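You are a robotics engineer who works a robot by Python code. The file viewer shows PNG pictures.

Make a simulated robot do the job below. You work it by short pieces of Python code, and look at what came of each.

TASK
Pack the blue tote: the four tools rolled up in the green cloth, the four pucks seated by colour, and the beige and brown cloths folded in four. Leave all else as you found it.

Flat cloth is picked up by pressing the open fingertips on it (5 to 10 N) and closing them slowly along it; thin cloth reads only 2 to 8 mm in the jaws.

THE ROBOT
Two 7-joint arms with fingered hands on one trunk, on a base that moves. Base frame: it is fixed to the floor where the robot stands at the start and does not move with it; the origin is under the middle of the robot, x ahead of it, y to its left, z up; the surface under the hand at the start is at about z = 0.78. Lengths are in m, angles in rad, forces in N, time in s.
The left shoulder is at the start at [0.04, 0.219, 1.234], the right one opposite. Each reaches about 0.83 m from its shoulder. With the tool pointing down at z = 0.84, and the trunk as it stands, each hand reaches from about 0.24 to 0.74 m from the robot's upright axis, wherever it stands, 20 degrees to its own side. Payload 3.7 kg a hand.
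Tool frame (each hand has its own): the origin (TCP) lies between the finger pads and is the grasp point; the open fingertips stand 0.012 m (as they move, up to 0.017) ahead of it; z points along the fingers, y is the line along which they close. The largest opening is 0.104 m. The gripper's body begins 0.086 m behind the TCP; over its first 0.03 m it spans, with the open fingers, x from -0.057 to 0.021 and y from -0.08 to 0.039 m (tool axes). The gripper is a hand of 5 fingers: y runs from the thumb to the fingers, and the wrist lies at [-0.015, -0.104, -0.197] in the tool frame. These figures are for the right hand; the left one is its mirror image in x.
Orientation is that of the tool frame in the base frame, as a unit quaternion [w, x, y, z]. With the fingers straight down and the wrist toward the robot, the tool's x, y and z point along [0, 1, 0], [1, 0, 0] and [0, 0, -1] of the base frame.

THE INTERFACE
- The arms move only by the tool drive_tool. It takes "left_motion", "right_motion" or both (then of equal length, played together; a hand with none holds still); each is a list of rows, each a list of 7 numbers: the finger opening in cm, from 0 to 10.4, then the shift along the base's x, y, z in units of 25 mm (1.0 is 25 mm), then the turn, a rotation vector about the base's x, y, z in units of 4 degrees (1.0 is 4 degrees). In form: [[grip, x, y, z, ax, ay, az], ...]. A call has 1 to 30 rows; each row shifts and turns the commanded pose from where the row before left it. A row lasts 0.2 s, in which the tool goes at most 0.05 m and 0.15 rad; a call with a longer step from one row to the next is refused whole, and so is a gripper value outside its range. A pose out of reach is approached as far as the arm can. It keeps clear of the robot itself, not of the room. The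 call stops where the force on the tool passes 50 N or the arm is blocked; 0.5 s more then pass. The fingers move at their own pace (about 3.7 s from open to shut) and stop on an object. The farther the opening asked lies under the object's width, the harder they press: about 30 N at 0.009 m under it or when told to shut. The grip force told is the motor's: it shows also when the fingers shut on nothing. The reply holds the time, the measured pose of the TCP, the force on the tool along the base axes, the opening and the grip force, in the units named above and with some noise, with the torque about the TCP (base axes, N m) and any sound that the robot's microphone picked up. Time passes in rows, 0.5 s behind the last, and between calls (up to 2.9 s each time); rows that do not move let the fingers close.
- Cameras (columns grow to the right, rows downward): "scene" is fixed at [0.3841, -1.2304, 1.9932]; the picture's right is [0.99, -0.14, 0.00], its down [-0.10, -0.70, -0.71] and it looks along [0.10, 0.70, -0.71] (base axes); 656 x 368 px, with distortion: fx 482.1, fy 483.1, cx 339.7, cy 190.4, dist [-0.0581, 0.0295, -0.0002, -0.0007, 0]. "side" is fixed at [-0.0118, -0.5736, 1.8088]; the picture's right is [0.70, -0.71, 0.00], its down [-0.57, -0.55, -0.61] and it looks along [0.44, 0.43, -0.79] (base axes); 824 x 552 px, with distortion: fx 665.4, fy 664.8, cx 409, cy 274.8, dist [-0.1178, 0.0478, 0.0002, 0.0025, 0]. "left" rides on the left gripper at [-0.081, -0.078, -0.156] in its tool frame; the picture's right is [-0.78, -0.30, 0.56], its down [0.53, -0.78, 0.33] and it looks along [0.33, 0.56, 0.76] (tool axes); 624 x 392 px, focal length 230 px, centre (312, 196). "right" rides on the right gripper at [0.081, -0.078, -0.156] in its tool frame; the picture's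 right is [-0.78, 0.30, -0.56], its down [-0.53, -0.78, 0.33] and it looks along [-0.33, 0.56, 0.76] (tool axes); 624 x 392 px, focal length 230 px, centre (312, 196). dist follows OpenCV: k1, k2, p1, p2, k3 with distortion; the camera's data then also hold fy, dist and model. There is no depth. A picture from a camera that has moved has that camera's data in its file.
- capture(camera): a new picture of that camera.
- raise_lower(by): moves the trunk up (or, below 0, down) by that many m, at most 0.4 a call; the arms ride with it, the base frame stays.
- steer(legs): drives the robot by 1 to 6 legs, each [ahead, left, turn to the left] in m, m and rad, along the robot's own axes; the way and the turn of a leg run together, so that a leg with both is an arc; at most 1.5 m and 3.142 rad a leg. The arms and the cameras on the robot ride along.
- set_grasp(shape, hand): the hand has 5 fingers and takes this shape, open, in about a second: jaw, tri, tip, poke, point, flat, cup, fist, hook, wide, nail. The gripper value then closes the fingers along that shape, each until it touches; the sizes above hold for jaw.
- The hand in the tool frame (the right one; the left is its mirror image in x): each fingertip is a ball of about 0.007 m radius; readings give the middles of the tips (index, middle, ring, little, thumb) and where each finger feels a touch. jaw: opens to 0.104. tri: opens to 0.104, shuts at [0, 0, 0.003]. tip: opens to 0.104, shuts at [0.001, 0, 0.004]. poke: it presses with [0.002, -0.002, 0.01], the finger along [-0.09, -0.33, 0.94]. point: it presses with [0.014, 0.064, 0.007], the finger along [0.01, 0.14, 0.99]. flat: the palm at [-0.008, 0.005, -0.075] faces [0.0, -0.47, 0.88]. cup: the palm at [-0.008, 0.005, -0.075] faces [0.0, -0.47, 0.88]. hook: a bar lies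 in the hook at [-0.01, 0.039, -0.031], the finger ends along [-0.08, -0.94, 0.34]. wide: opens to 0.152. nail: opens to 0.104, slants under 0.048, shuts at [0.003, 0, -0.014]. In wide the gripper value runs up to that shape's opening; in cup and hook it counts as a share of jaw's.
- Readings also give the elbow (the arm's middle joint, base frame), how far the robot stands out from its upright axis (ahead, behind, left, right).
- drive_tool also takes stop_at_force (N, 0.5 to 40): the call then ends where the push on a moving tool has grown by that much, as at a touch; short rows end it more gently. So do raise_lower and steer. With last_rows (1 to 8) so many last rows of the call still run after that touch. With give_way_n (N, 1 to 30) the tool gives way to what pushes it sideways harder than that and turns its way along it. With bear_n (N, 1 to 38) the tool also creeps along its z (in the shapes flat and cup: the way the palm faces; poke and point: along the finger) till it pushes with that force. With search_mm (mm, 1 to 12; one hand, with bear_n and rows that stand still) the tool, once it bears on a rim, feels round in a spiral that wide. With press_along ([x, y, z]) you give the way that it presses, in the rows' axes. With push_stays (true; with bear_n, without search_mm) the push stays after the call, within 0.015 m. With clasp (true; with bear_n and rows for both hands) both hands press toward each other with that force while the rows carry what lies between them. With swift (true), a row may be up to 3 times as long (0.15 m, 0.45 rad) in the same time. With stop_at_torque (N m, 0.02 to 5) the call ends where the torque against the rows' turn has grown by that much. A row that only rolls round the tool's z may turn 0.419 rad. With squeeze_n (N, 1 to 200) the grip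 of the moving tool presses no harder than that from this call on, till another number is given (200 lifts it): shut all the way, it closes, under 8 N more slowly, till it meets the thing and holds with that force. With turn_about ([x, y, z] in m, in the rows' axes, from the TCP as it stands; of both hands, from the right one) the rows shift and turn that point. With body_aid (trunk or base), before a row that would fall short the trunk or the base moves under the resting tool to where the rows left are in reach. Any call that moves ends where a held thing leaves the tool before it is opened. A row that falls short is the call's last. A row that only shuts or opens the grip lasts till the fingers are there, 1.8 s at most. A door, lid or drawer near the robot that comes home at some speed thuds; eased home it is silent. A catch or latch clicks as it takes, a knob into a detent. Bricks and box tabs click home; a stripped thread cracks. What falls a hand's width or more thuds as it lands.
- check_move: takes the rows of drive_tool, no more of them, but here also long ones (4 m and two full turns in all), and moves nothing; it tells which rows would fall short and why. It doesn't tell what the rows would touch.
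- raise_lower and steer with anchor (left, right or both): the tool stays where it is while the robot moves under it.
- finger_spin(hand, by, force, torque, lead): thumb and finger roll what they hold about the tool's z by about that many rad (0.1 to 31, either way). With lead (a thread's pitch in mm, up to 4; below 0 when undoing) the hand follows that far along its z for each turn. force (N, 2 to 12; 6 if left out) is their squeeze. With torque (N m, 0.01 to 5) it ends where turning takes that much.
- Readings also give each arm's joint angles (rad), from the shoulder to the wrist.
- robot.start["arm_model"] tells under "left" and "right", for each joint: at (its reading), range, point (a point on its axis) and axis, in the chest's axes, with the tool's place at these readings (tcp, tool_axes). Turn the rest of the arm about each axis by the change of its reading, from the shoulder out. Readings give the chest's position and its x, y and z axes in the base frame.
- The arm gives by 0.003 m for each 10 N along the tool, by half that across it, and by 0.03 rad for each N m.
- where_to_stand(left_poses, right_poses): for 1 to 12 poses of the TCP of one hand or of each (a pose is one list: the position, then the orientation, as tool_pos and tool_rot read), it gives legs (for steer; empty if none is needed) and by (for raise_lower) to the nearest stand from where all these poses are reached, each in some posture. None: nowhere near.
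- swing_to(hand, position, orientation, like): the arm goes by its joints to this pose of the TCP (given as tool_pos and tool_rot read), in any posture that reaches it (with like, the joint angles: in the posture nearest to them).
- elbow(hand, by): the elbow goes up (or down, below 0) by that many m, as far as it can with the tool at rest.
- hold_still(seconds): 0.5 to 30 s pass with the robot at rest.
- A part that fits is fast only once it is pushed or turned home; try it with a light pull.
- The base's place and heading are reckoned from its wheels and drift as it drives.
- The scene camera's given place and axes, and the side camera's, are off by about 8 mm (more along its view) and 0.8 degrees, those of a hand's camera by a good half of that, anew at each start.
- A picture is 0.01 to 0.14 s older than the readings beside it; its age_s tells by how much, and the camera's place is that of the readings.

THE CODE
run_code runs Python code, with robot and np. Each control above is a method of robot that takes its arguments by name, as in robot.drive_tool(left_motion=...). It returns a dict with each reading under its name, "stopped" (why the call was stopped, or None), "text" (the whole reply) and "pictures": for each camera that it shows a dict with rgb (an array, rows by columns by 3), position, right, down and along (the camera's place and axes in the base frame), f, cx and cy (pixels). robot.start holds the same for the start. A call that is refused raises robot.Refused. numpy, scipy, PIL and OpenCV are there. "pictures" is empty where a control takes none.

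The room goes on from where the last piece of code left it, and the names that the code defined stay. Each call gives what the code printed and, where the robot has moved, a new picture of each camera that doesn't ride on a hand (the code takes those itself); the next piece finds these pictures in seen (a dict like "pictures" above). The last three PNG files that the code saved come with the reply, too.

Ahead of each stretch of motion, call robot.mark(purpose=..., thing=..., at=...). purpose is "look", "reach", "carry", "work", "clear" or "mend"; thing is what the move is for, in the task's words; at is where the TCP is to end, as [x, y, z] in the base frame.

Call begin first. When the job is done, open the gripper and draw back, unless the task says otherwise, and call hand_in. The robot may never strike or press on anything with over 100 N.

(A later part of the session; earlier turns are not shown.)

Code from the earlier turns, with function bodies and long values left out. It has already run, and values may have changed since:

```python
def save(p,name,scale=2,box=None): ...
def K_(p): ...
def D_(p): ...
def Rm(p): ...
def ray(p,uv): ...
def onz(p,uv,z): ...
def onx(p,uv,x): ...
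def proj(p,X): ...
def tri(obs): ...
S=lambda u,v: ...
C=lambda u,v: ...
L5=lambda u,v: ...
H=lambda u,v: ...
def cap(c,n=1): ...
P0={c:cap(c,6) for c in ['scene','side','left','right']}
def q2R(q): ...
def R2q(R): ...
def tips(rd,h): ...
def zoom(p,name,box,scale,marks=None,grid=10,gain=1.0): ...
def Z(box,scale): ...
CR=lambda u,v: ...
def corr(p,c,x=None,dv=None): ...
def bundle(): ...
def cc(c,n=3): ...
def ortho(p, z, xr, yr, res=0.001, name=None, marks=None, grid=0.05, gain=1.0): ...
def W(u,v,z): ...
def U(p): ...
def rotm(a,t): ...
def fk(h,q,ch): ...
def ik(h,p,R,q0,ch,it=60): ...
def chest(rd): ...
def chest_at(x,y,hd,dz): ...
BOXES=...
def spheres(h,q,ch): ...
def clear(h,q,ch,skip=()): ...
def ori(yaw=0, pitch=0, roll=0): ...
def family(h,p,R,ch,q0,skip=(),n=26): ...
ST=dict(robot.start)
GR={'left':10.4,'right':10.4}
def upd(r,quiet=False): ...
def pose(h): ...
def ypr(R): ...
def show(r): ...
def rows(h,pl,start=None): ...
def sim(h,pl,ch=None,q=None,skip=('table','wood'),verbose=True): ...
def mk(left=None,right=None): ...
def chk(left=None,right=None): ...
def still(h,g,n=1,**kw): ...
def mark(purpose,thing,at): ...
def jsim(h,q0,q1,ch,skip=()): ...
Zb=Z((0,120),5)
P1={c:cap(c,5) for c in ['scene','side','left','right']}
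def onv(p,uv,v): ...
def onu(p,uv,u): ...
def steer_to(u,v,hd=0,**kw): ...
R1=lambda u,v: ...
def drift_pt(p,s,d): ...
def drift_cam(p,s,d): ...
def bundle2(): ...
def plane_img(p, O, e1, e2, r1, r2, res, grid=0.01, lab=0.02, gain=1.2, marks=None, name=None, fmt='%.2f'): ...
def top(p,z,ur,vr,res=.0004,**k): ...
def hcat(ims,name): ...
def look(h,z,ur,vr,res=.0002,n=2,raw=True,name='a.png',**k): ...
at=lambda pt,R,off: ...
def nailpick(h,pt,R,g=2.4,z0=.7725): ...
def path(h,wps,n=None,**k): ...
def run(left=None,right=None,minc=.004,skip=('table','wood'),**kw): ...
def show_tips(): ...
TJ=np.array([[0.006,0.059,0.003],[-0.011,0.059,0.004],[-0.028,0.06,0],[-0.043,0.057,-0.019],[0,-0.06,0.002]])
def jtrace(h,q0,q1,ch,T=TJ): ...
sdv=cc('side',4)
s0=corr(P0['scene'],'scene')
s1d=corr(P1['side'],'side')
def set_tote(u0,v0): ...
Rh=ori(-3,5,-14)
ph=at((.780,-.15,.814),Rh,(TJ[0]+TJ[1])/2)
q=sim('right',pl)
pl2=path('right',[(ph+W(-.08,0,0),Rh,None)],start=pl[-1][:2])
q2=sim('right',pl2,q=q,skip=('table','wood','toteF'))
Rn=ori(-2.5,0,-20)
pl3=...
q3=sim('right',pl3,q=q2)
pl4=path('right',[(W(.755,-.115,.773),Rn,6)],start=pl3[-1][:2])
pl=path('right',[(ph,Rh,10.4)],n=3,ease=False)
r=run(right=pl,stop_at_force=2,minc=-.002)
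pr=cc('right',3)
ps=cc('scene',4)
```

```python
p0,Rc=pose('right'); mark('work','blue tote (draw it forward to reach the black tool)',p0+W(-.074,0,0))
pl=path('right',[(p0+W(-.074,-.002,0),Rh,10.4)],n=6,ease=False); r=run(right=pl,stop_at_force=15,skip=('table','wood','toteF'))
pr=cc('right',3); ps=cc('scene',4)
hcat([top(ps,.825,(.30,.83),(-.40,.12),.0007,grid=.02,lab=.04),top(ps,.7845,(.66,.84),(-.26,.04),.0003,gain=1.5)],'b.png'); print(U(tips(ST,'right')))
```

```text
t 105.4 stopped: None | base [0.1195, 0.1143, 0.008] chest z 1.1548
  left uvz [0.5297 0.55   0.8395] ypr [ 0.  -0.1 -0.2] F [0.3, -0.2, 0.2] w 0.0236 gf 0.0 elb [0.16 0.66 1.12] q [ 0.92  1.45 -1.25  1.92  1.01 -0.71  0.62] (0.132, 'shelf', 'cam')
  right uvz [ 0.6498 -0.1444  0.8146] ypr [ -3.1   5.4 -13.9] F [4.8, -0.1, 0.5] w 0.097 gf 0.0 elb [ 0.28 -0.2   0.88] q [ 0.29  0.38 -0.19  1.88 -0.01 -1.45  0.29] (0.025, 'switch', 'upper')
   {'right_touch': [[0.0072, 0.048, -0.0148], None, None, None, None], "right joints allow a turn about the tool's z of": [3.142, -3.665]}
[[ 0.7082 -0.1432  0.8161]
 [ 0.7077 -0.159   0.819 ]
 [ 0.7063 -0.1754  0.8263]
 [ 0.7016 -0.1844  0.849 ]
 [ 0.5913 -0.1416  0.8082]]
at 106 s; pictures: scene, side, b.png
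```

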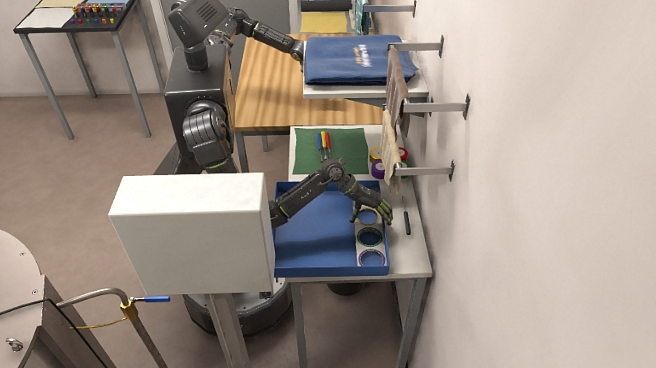

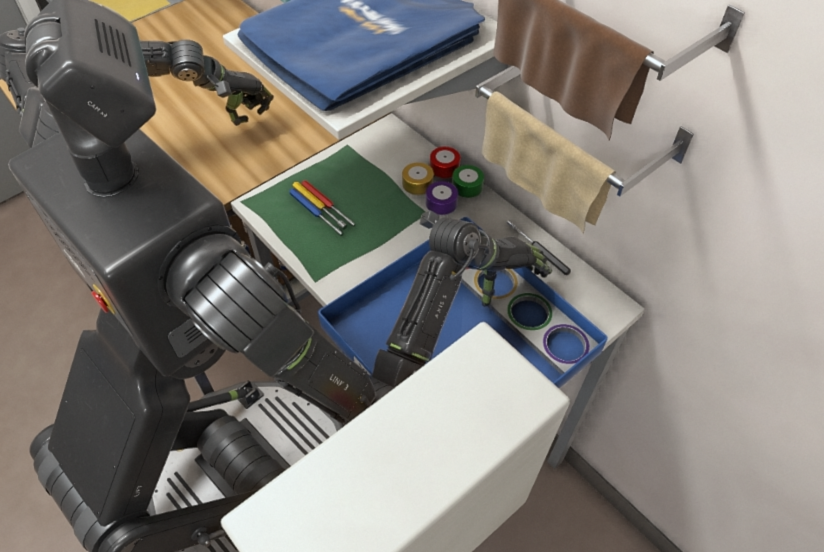

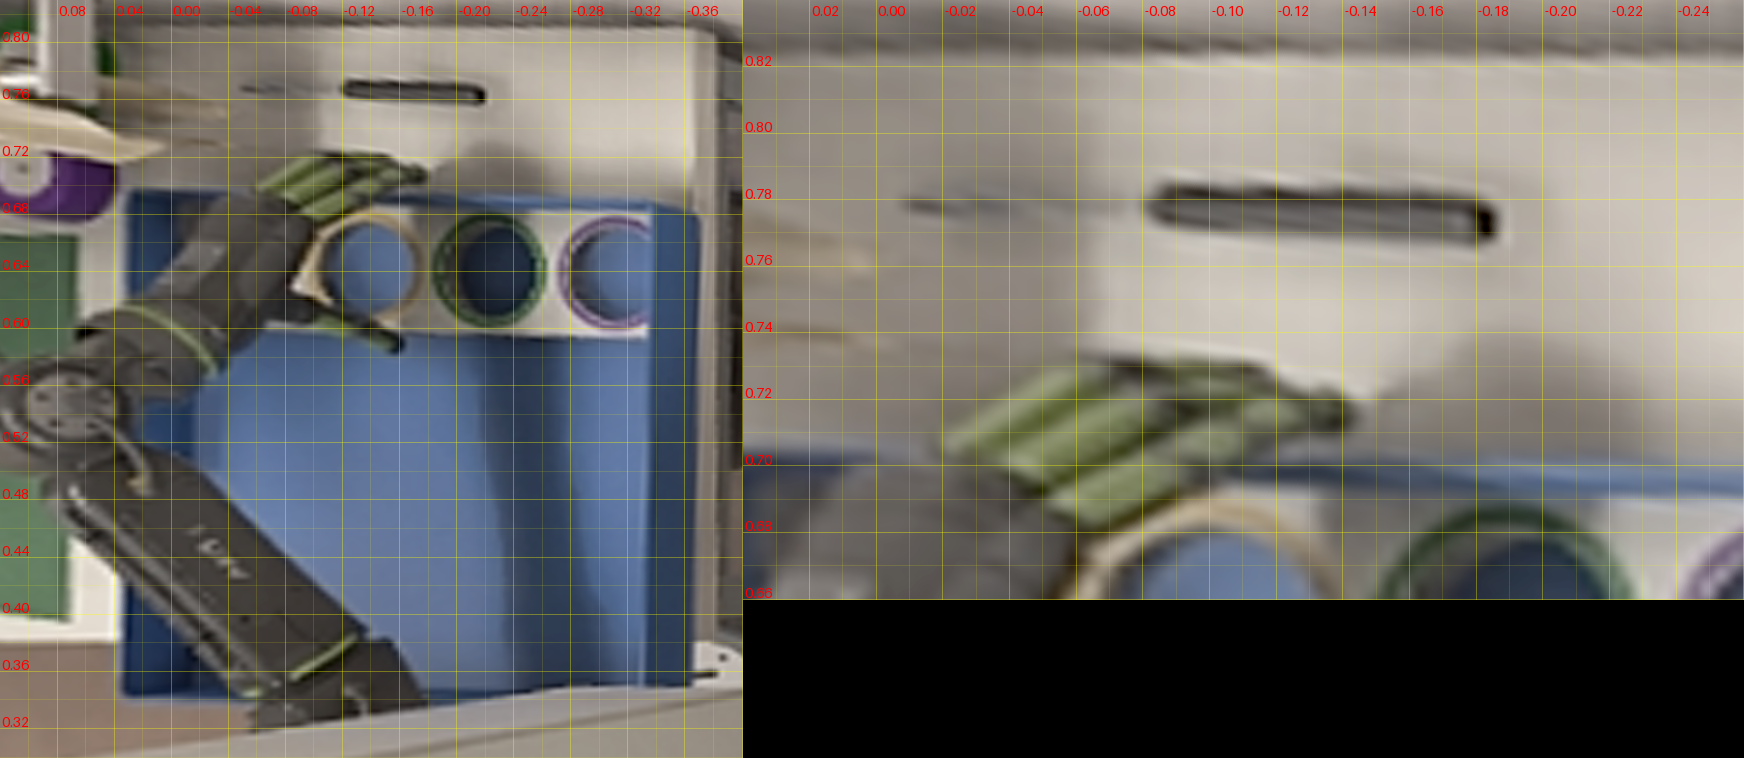

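```python
set_tote(.516,-.152)
Rr=ori(-2.5,3,-9); mark('reach','black tool',W(.756,-.114,.793))
p0,_=pose('right')
pl=path('right',[(p0+W(.006,.002,.036),ori(-3,8,-14),10.4),(W(.70,-.125,.853),ori(-3,12,-14),6.4),(W(.746,-.116,.849),ori(-2.5,13,-14),6.4),(W(.755,-.114,.815),ori(-2.5,8,-12),6.4),(W(.756,-.114,.80),ori(-2.5,5,-10),6.4)],n=12); sim('right',pl)
r=run(right=pl,minc=-.008)
p=look('right',.787,(.68,.83),(-.22,.0),res=.00025); print(U(tips(ST,'right')))
```

```text
sim right 12 rows worst (-0.002, 'beige', 'wrist', 11) ikerr 0.0002 elbow [ 0.36 -0.16  0.91] q [ 0.6   0.27 -0.25  1.36  0.02 -1.23  0.27]
t 110.3 stopped: stopped in row 12 (right hand): the force on the tool passed its limit at 52 N (the readings are from after the stop); the commanded pose is now the measured one | base [0.1196, 0.1143, 0.008] chest z 1.1546
  left uvz [0.5289 0.5494 0.8397] ypr [ 0.   0.  -0.2] F [0.0, -0.2, -0.2] w 0.0236 gf 0.0 elb [0.16 0.66 1.13] q [ 0.92  1.45 -1.25  1.92  1.01 -0.71  0.62] (0.131, 'shelf', 'cam')
  right uvz [ 0.7551 -0.1122  0.8416] ypr [ -3.1   3.3 -11.7] F [-2.6, -4.0, 6.5] w 0.0744 gf 0.1 elb [ 0.38 -0.15  0.93] q [ 0.67  0.25 -0.25  1.41 -0.   -1.39  0.24] (-0.015, 'beige', 'hand')
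   {'right_touch': [None, None, None, None, [-0.0048, -0.048, 0.009]], "right joints allow a turn about the tool's z of": [1.571, -1.571], 'stops so far': '1, the hardest at 52 N', 'stopped in row 12 (right hand)': 'the force on the tool passed its limit at 52 N (the readings are from after the stop); the commanded pose is now the measured one'}
[[ 0.7993 -0.1092  0.8389]
 [ 0.7977 -0.1263  0.8421]
 [ 0.7971 -0.1418  0.8498]
 [ 0.7971 -0.1538  0.8653]
 [ 0.7079 -0.1139  0.8362]]
at 110 s; hardest force stop 52 N; pictures: scene, side, a.png
```

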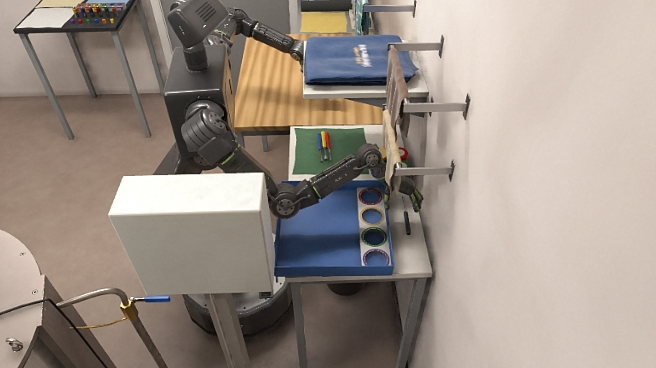

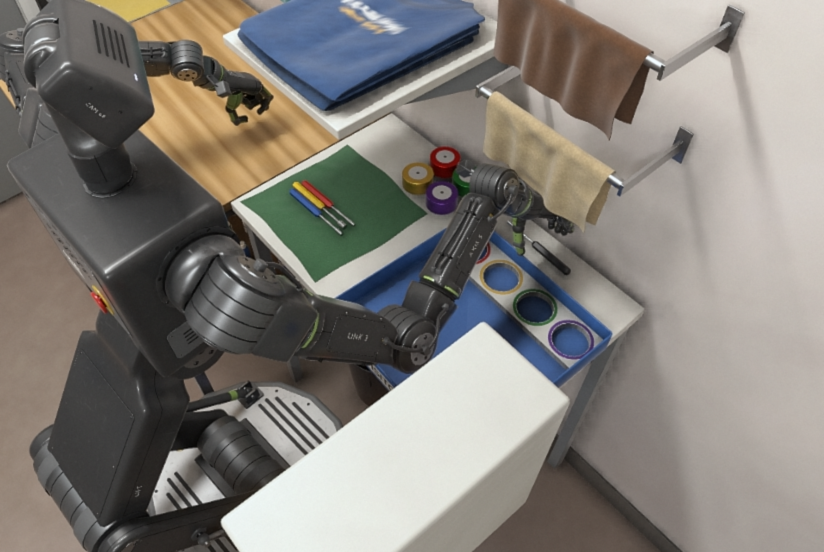

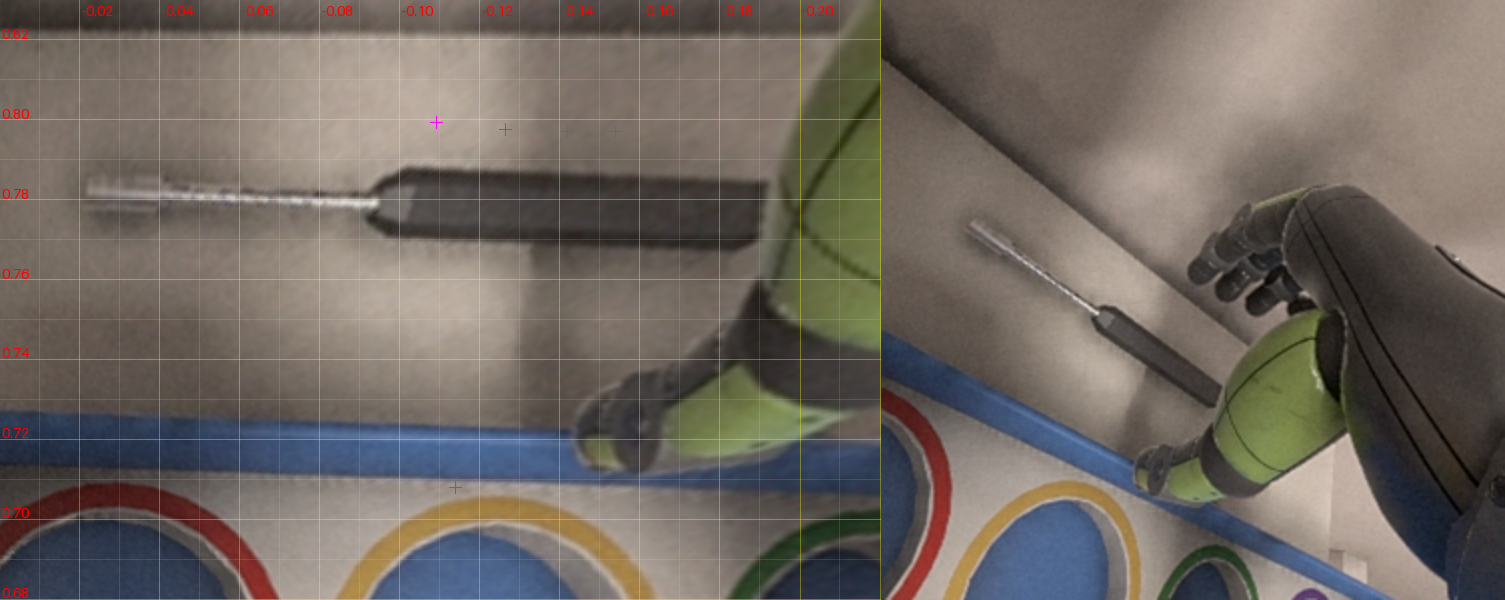

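```python
set_tote(.527,-.152)
mark('mend','black tool',W(.76,-.118,.793))
p0,_=pose('right'); Rr=ori(-2.5,5,-11)
pl=[(p0+W(.001,0,.005),Rr,5.4)]+[(W(.7595,-.118,.845),Rr,5.4)]*4; r=run(right=pl,minc=-.03,quiet=True); print(U(tips(ST,'right')),ST['right_grip_width'])
pl=path('right',[(W(.7595,-.118,.7955),ori(-2.5,4,-10),5.4)],n=5,ease=False); r=run(right=pl,minc=-.03,stop_at_force=3)
p=look('right',.787,(.68,.83),(-.22,.0),res=.00025); print(U(tips(ST,'right')))
```

```text
[[ 0.7892 -0.1118  0.8425]
 [ 0.7898 -0.1278  0.8451]
 [ 0.7877 -0.1442  0.8521]
 [ 0.7877 -0.1546  0.8661]
 [ 0.7095 -0.1147  0.8373]] 0.068
t 112.7 stopped: stopped in row 1 (right hand): the force on the tool changed by as much as was asked; the commanded pose now lies on the row's line, as far along as the tool got | base [0.1195, 0.1143, 0.008] chest z 1.1549
  left uvz [0.5292 0.5494 0.8394] ypr [ 0.   0.  -0.2] F [0.0, -0.1, -0.1] w 0.0236 gf 0.0 elb [0.16 0.66 1.12] q [ 0.92  1.44 -1.25  1.92  1.01 -0.71  0.62] (0.131, 'shelf', 'cam')
  right uvz [ 0.7572 -0.1146  0.8457] ypr [ -2.7   4.8 -10.8] F [-3.7, 0.5, 3.1] w 0.0688 gf 5.7 elb [ 0.37 -0.16  0.92] q [ 0.65  0.26 -0.24  1.43  0.02 -1.36  0.23] (-0.016, 'beige', 'hand')
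   {'right_touch': [None, None, None, None, [-0.0021, -0.0522, 0.0102]], "right joints allow a turn about the tool's z of": [1.745, -1.571], 'stops so far': '1, the hardest at 52 N', 'stopped in row 1 (right hand)': "the force on the tool changed by as much as was asked; the commanded pose now lies on the row's line, as far along as the tool got"}
[[ 0.7905 -0.1111  0.8429]
 [ 0.7917 -0.1278  0.8468]
 [ 0.7883 -0.1439  0.8531]
 [ 0.7883 -0.1543  0.867 ]
 [ 0.7104 -0.1135  0.8389]]
at 113 s; pictures: scene, side, a.png
```

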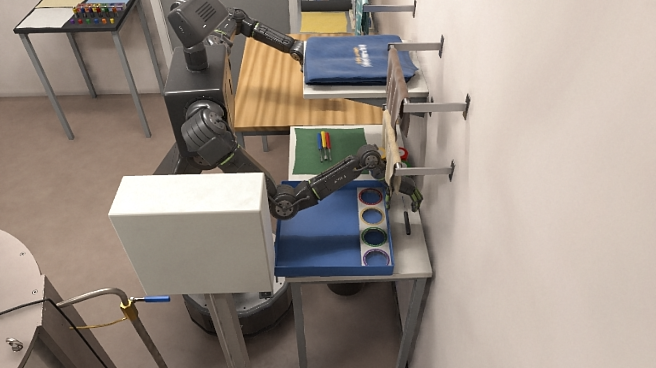

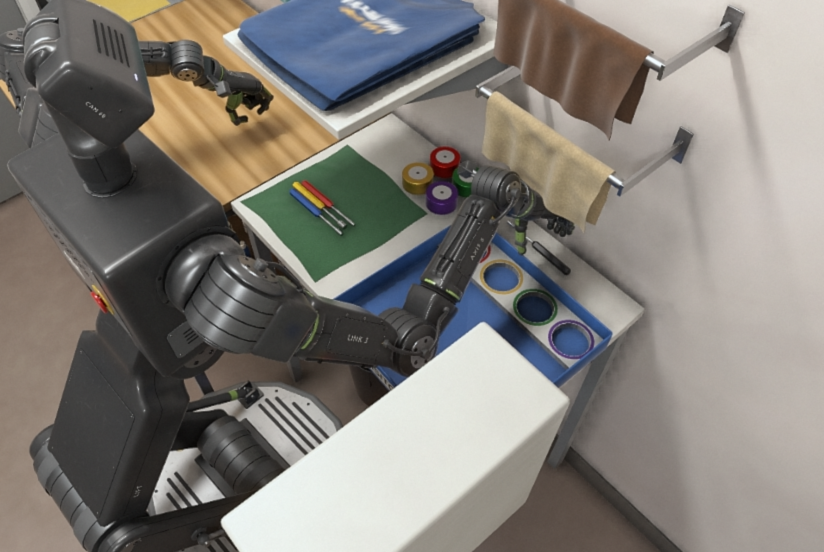

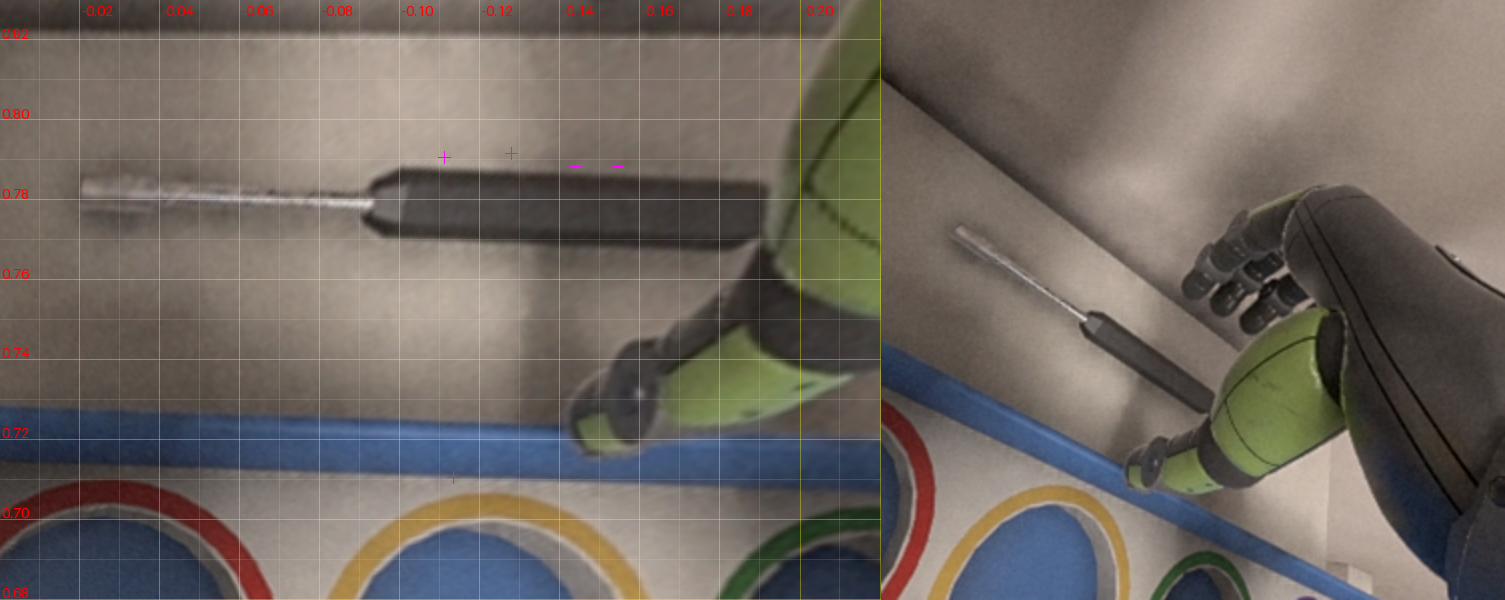

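```python
pl=[(W(.7565,-.1146,.853),ori(-2.5,6,-11),6.9),(W(.757,-.116,.853),ori(-2.5,6,-11),5.2)]+[(W(.76,-.118,.853),ori(-2.5,6,-11),5.2)]*3; r=run(right=pl,minc=-.03); print(U(tips(ST,'right')),ST['right_grip_width'])
pr=cc('right',2); top(pr,.831,(.66,.78),(-.18,-.04),.0002,marks=list(tips(ST,'right')),name='a.png')
```

```text
t 116.5 stopped: None | base [0.1195, 0.1143, 0.008] chest z 1.155
  left uvz [0.5294 0.5498 0.8392] ypr [ 0.  -0.1 -0.2] F [0.0, -0.4, 0.0] w 0.0236 gf 0.0 elb [0.16 0.66 1.12] q [ 0.92  1.45 -1.25  1.92  1.01 -0.71  0.62] (0.131, 'shelf', 'cam')
  right uvz [ 0.7608 -0.1194  0.851 ] ypr [ -2.1   6.8 -11. ] F [0.1, 0.0, -0.3] w 0.0516 gf 0.1 elb [ 0.37 -0.16  0.92] q [ 0.64  0.28 -0.23  1.46  0.02 -1.34  0.23] (-0.019, 'beige', 'hand')
   {'left_mean force': [0.1, -0.36, -0.02], 'right_mean force': [0.03, 0.03, -0.24], "right joints allow a turn about the tool's z of": [1.745, -1.745], 'stops so far': '1, the hardest at 52 N'}
[[ 0.7934 -0.1146  0.8494]
 [ 0.7934 -0.132   0.8533]
 [ 0.7933 -0.1484  0.8598]
 [ 0.7922 -0.1609  0.8753]
 [ 0.7276 -0.1185  0.8439]] 0.0516
at 116 s; pictures: scene, side, a.png
```

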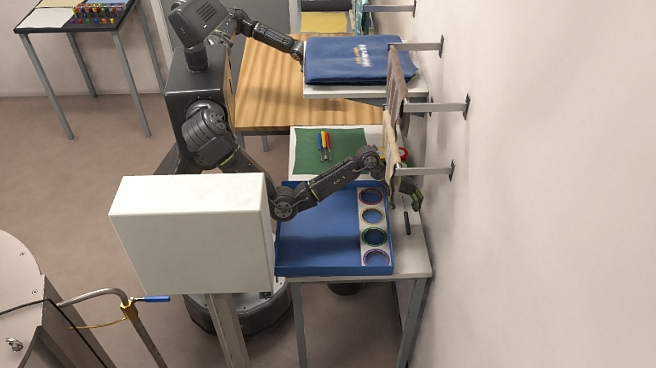

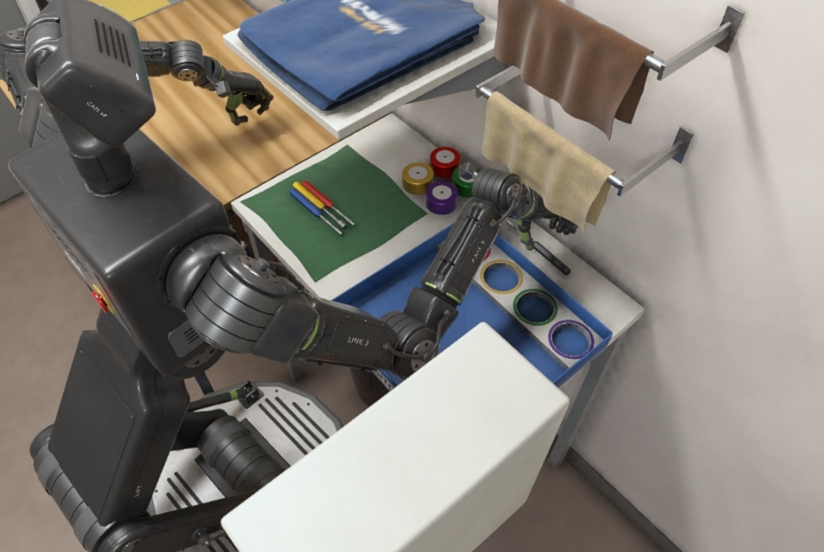

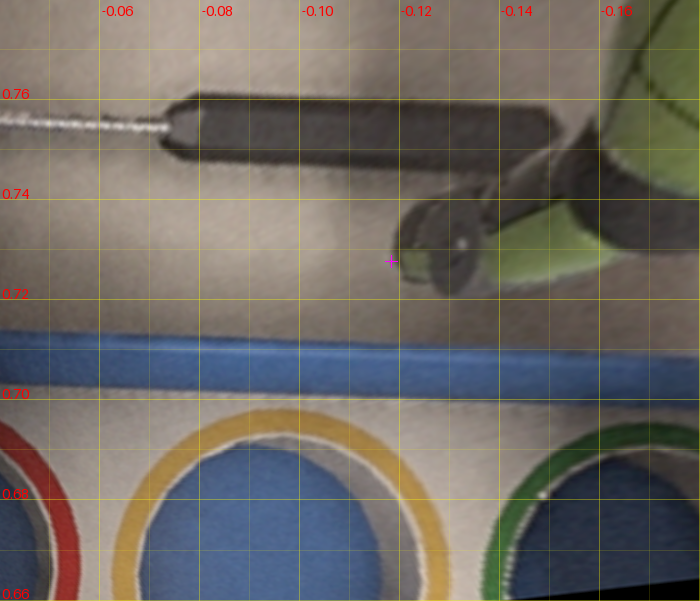

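```python
Rr=ori(-2.5,4,-9)
pl=path('right',[(W(.762,-.119,.7945),Rr,5.2)],n=5,ease=False); r=run(right=pl,minc=-.03,stop_at_force=3); print(U(tips(ST,'right')))
if pose('right')[0][2]<.80:
    p0,_=pose('right'); mark('work','black tool (rake it off the wall)',p0+W(-.024,0,0))
    pl=path('right',[(p0+W(-.024,0,.0005),Rr,5.2)],n=4,ease=False); r=run(right=pl,minc=-.03,stop_at_force=10,skip=('table','wood','toteF'))
p=look('right',.787,(.68,.83),(-.22,.0),res=.00025); print(U(tips(ST,'right')))
```

```text
t 119.5 stopped: stopped in row 5 (right hand): the force on the tool changed by as much as was asked; the commanded pose now lies on the row's line, as far along as the tool got | base [0.1195, 0.1143, 0.008] chest z 1.155
  left uvz [0.5295 0.5497 0.8391] ypr [ 0.  -0.1 -0.2] F [0.1, -0.1, 0.0] w 0.0236 gf 0.1 elb [0.16 0.66 1.12] q [ 0.92  1.45 -1.25  1.92  1.01 -0.71  0.62] (0.131, 'shelf', 'cam')
  right uvz [ 0.7623 -0.1188  0.7962] ypr [-2.9  3.8 -8.7] F [1.3, 0.1, 0.8] w 0.0512 gf 0.1 elb [ 0.37 -0.16  0.92] q [ 0.62  0.26 -0.22  1.32  0.04 -1.23  0.24] (-0.008, 'beige', 'wrist')
   {'right_touch': [None, None, None, None, [0.0008, -0.0503, -0.0386]], "right joints allow a turn about the tool's z of": [1.571, -1.396], 'stops so far': '1, the hardest at 52 N', 'stopped in row 5 (right hand)': "the force on the tool changed by as much as was asked; the commanded pose now lies on the row's line, as far along as the tool got"}
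[[ 0.7957 -0.1138  0.7929]
 [ 0.7948 -0.1318  0.7963]
 [ 0.7949 -0.1484  0.8021]
 [ 0.7944 -0.1615  0.8172]
 [ 0.7295 -0.1182  0.7909]]
t 121.0 stopped: None | base [0.1195, 0.1143, 0.008] chest z 1.1548
  left uvz [0.5296 0.5499 0.839 ] ypr [ 0.  -0.1 -0.2] F [0.3, -0.3, 0.0] w 0.0236 gf 0.1 elb [0.16 0.66 1.12] q [ 0.92  1.45 -1.25  1.92  1.01 -0.71  0.62] (0.132, 'shelf', 'cam')
  right uvz [ 0.7391 -0.1183  0.7973] ypr [-2.5  4.3 -9.2] F [3.8, 0.6, 1.6] w 0.052 gf 0.0 elb [ 0.35 -0.16  0.9 ] q [ 0.54  0.27 -0.22  1.46  0.03 -1.27  0.25] (0.013, 'beige', 'wrist')
   {'right_touch': [None, None, None, None, [0.0008, -0.0523, -0.039]], "right joints allow a turn about the tool's z of": [1.745, -1.745], 'stops so far': '1, the hardest at 52 N'}
[[ 0.7725 -0.1132  0.7943]
 [ 0.7717 -0.1311  0.7978]
 [ 0.7718 -0.1477  0.8037]
 [ 0.7713 -0.1607  0.8189]
 [ 0.7038 -0.1173  0.7932]]
at 121 s; pictures: scene, side, a.png
```

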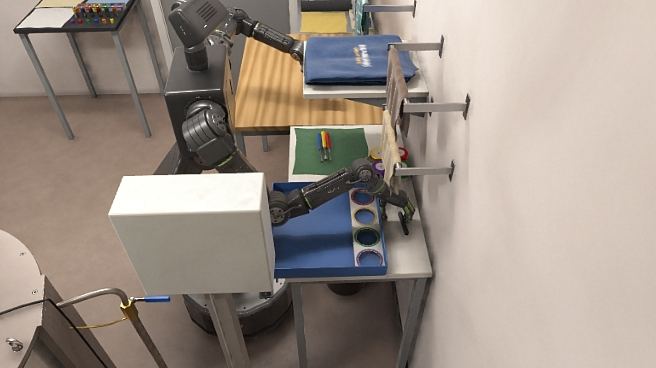

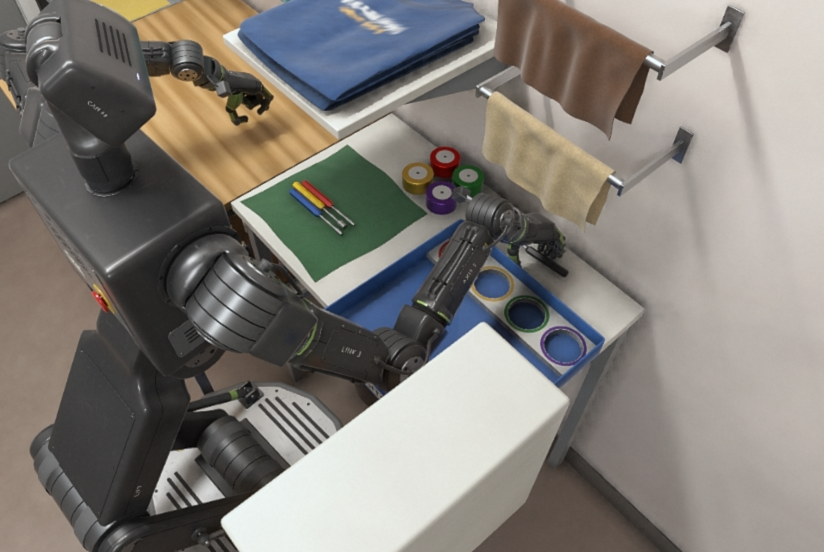

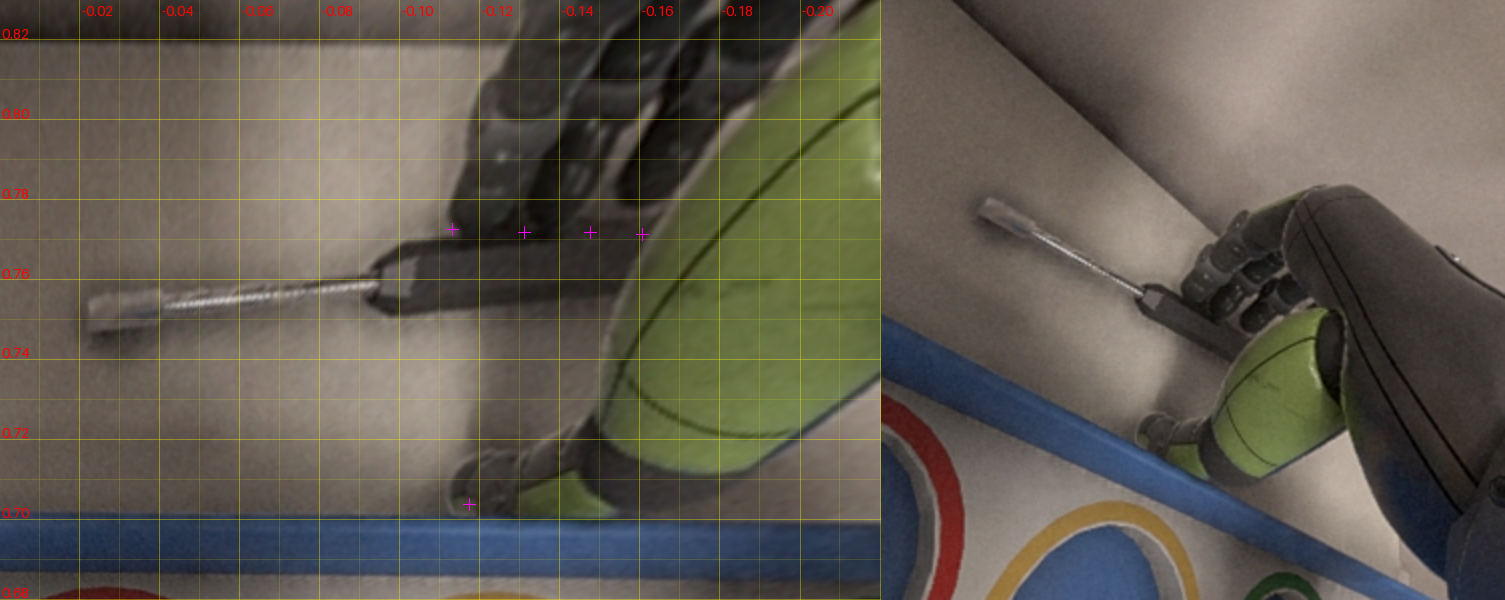

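```python
set_tote(.507,-.152)
p0,_=pose('right'); pa=p0+W(.001,-.008,-.001)
pl=[(pa,Rr,3.6)]*4; r=run(right=pl,minc=-.03,quiet=True,skip=('table','wood','toteF'))
mark('reach','black tool',W(.754,-.124,.775))
pl=path('right',[(pa+W(.004,0,.02),ori(0,5,-14),3.6),(W(.754,-.124,.814),ori(3,4,-18),3.6)],n=4,ease=False); r=run(right=pl,minc=-.03,quiet=True,skip=('table','wood','toteF'))
r=upd(robot.set_grasp(shape='nail',hand='right'),quiet=True); GR['right']=10.4
r=still('right',2.6,1)
p=look('right',.787,(.68,.83),(-.22,.0),res=.00025); print(U(tips(ST,'right')))
```

```text
t 126.7 stopped: None | base [0.1195, 0.1143, 0.008] chest z 1.1548
  left uvz [0.5294 0.5497 0.8392] ypr [ 0.   0.  -0.2] F [0.3, -0.1, -0.1] w 0.0236 gf 0.1 elb [0.16 0.66 1.12] q [ 0.92  1.45 -1.25  1.92  1.01 -0.71  0.62] (0.131, 'shelf', 'cam')
  right uvz [ 0.7547 -0.1245  0.8138] ypr [  3.    4.  -17.9] F [0.1, -0.4, -0.1] w 0.0258 gf 0.1 elb [ 0.36 -0.17  0.92] q [ 0.61  0.29 -0.3   1.4  -0.01 -1.28  0.16] (-0.005, 'beige', 'wrist')
   {'left_mean force': [0.21, -0.21, -0.1], 'right_mean force': [0.12, -0.27, -0.03], "right joints allow a turn about the tool's z of": [1.571, -1.571], 'stops so far': '1, the hardest at 52 N'}
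[[ 0.7729 -0.1175  0.8265]
 [ 0.7473 -0.1189  0.8611]
 [ 0.7443 -0.1322  0.8737]
 [ 0.7424 -0.1401  0.8831]
 [ 0.7339 -0.1191  0.8261]]
at 127 s; pictures: scene, side, a.png
```

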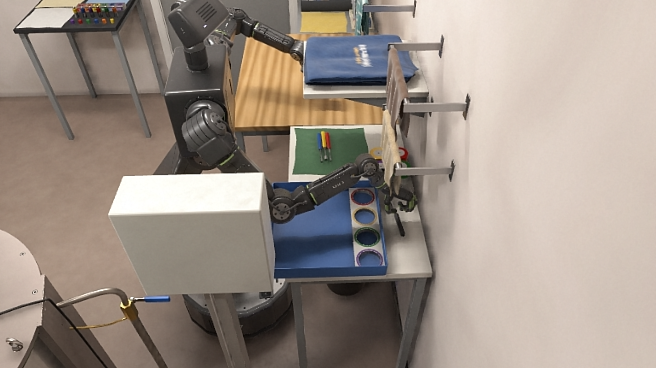

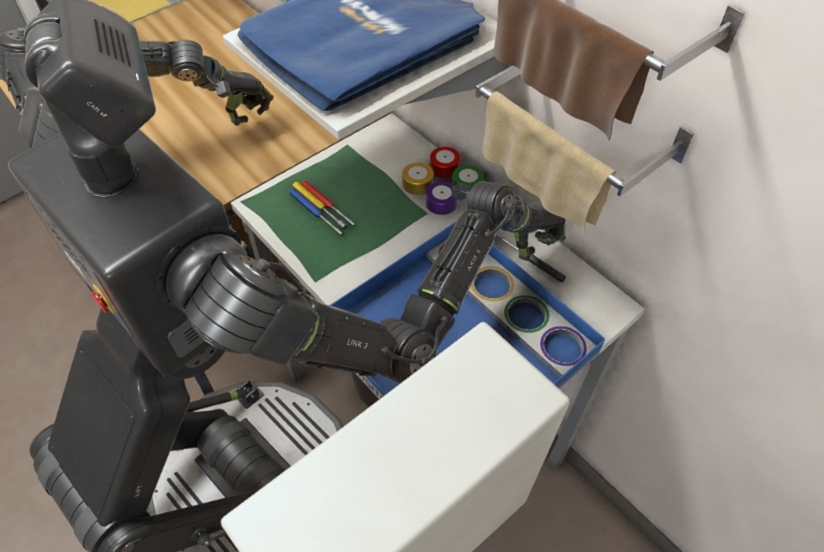

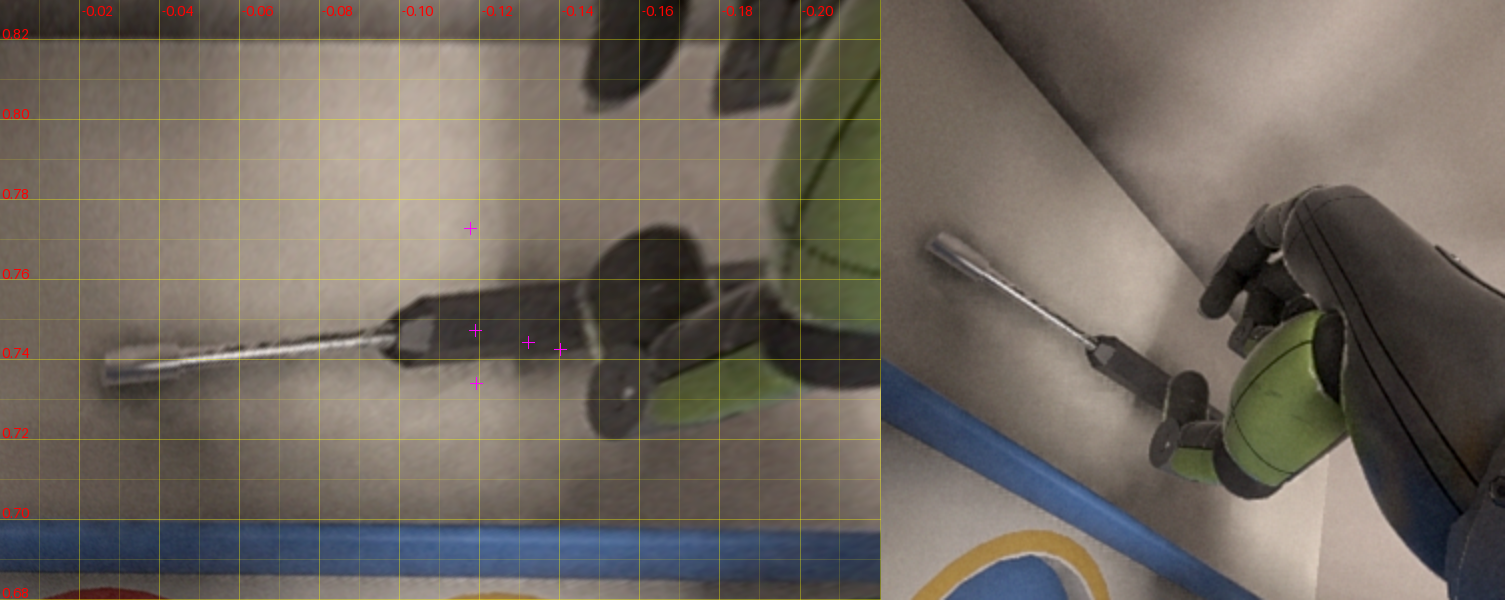

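```python
Rb=ori(6.3,0,-6); pc=at((.7495,-.129,.787),Rb,[.002,0,-.0145]); print(U(pc))
pl=path('right',[(pc+[0,0,.022],ori(6.3,1,-10),2.6),(pc+[0,0,.004],Rb,2.6)],n=4,ease=False); r=run(right=pl,minc=-.03,stop_at_force=4,quiet=True); print(r['stopped'],U(pose('right')[0]))
r=robot.drive_tool(right_motion=[[2.6,0,0,0,0,0,0]]*4+[[0,0,0,0,0,0,0]],bear_n=3,squeeze_n=5); GR['right']=0; upd(r); print(ST['right_fingertips'])
p=look('right',.787,(.68,.83),(-.22,.0),res=.00025)
```

```text
[ 0.7499 -0.1325  0.7728]
None [ 0.7491 -0.1324  0.7769]
t 130.9 stopped: None | base [0.1195, 0.1143, 0.008] chest z 1.1548
  left uvz [0.5293 0.5497 0.8392] ypr [ 0.   0.  -0.2] F [0.3, 0.0, 0.0] w 0.0236 gf 0.1 elb [0.16 0.66 1.13] q [ 0.92  1.45 -1.25  1.92  1.01 -0.71  0.62] (0.131, 'shelf', 'cam')
  right uvz [ 0.7495 -0.1325  0.7747] ypr [ 6.3  0.1 -6. ] F [-0.6, 0.7, 2.6] w 0.0124 gf 5.3 elb [ 0.36 -0.18  0.92] q [ 0.59  0.32 -0.19  1.29  0.26 -1.18  0.03] (0.005, 'beige', 'wrist')
   {'left_mean force': [0.34, -0.07, -0.06], 'right_mean force': [0.44, 0.28, 2.32], 'right_touch': [[0.0045, 0.0095, -0.0116], None, None, None, [0.0034, -0.0081, -0.0134]], "right joints allow a turn about the tool's z of": [1.745, -1.222], 'stops so far': '1, the hardest at 52 N'}
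[[0.0035, 0.0123, -0.014], [-0.0083, -0.004, -0.0508], [-0.0241, -0.007, -0.0593], [-0.0357, -0.0078, -0.065], [0.002, -0.0151, -0.0169]]
at 131 s; pictures: scene, side, a.png
```

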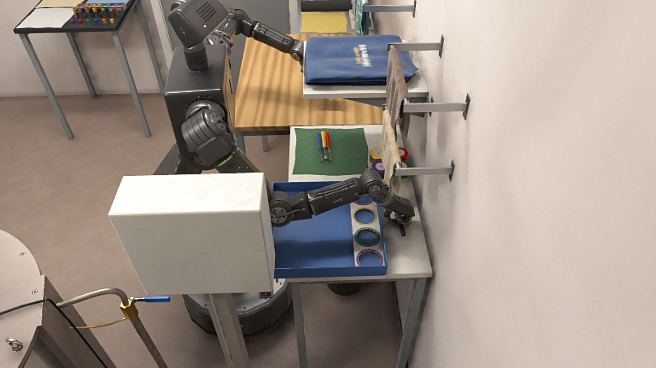

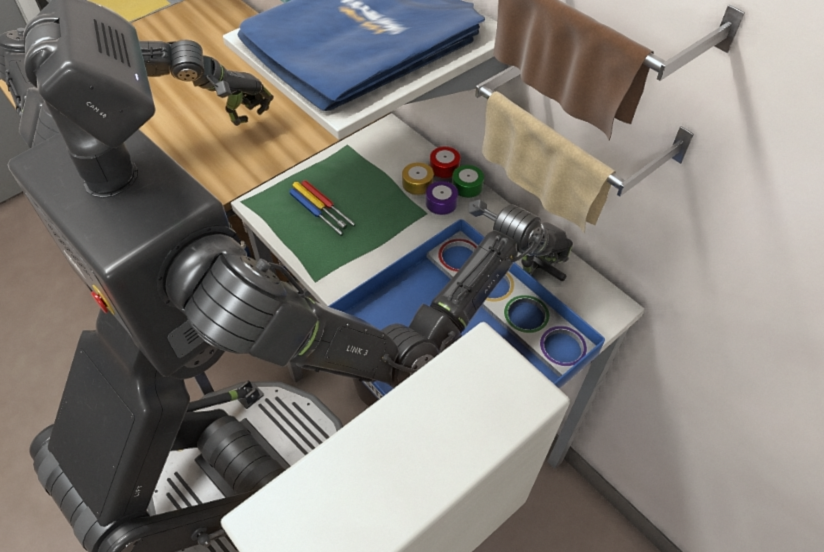

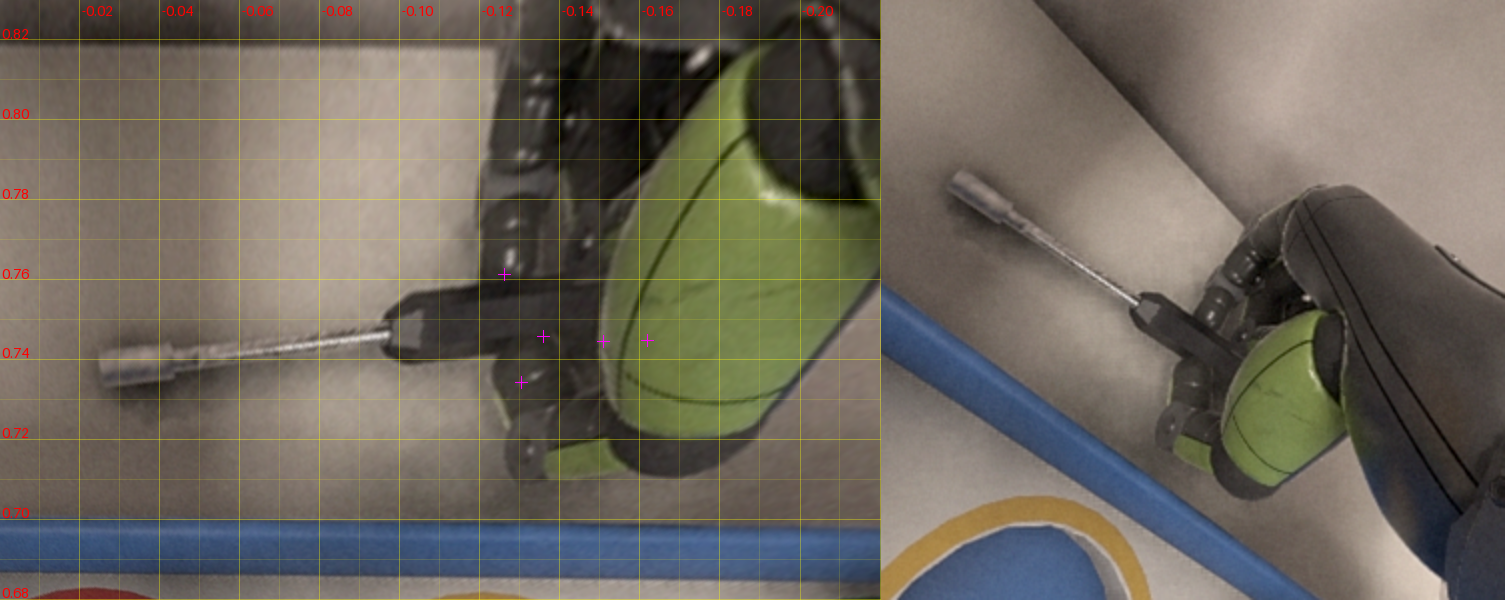

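```python
mark('carry','black tool',W(.522,.222,.79))
r=upd(robot.drive_tool(right_motion=[[0,0,0,.32,0,0,0]]*2),quiet=True); print(r['stopped'],r.get('right_touch'))
pl=path('right',[(W(.752,-.132,.812),ori(6,8,-6),0),(W(.748,-.13,.853),ori(5,18,-6),0)],n=6); sim('right',pl); r=run(right=pl,minc=-.015)
pl=path('right',[(W(.68,-.10,.858),ori(4,16,-6),0),(W(.58,.02,.856),ori(2,6,-6),0),(W(.53,.17,.85),ori(0,0,-6),0),(W(.522,.219,.812),ori(0,0,-6),0)],n=16); chk(right=pl)
pr=cc('right',2); zoom(pr,'a.png',(100,0,500,300),3,gain=1.3)
```

```text
None [[0.0032, 0.0074, -0.0129], None, None, None, [0.0024, -0.0094, -0.0134]]
 sim right 6 rows worst (-0.004, 'beige', 'wrist', 0) ikerr 0.0001 elbow [ 0.32 -0.19  0.9 ] q [ 0.45  0.35 -0.12  1.62  0.2  -1.08  0.12]
t 133.3 stopped: None | base [0.1195, 0.1143, 0.008] chest z 1.1548
  left uvz [0.5294 0.5497 0.8392] ypr [ 0.  -0.1 -0.2] F [0.0, -0.3, -0.1] w 0.0236 gf 0.1 elb [0.16 0.66 1.13] q [ 0.92  1.45 -1.25  1.92  1.01 -0.71  0.62] (0.131, 'shelf', 'cam')
  right uvz [ 0.7483 -0.1304  0.8533] ypr [ 4.9 17.8 -6.2] F [-0.2, 0.3, -0.5] w 0.0116 gf 4.9 elb [ 0.32 -0.19  0.89] q [ 0.45  0.35 -0.12  1.64  0.19 -1.1   0.12] (0.008, 'toteN', 'upper')
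   {'right_touch': [[0.0039, 0.0066, -0.0119], None, None, None, [0.0031, -0.0087, -0.0125]], "right joints allow a turn about the tool's z of": [2.793, -2.269], 'stops so far': '1, the hardest at 52 N'}
 sim right 16 rows worst (-0.002, 'toteN', 'elbow', 6) ikerr 0.0001 elbow [0.26 0.02 0.87] q [ 0.3  -0.29 -0.79  1.71 -0.54 -1.73  0.68]
 check: ['every row is in reach']
at 133 s; pictures: scene, side, a.png
```

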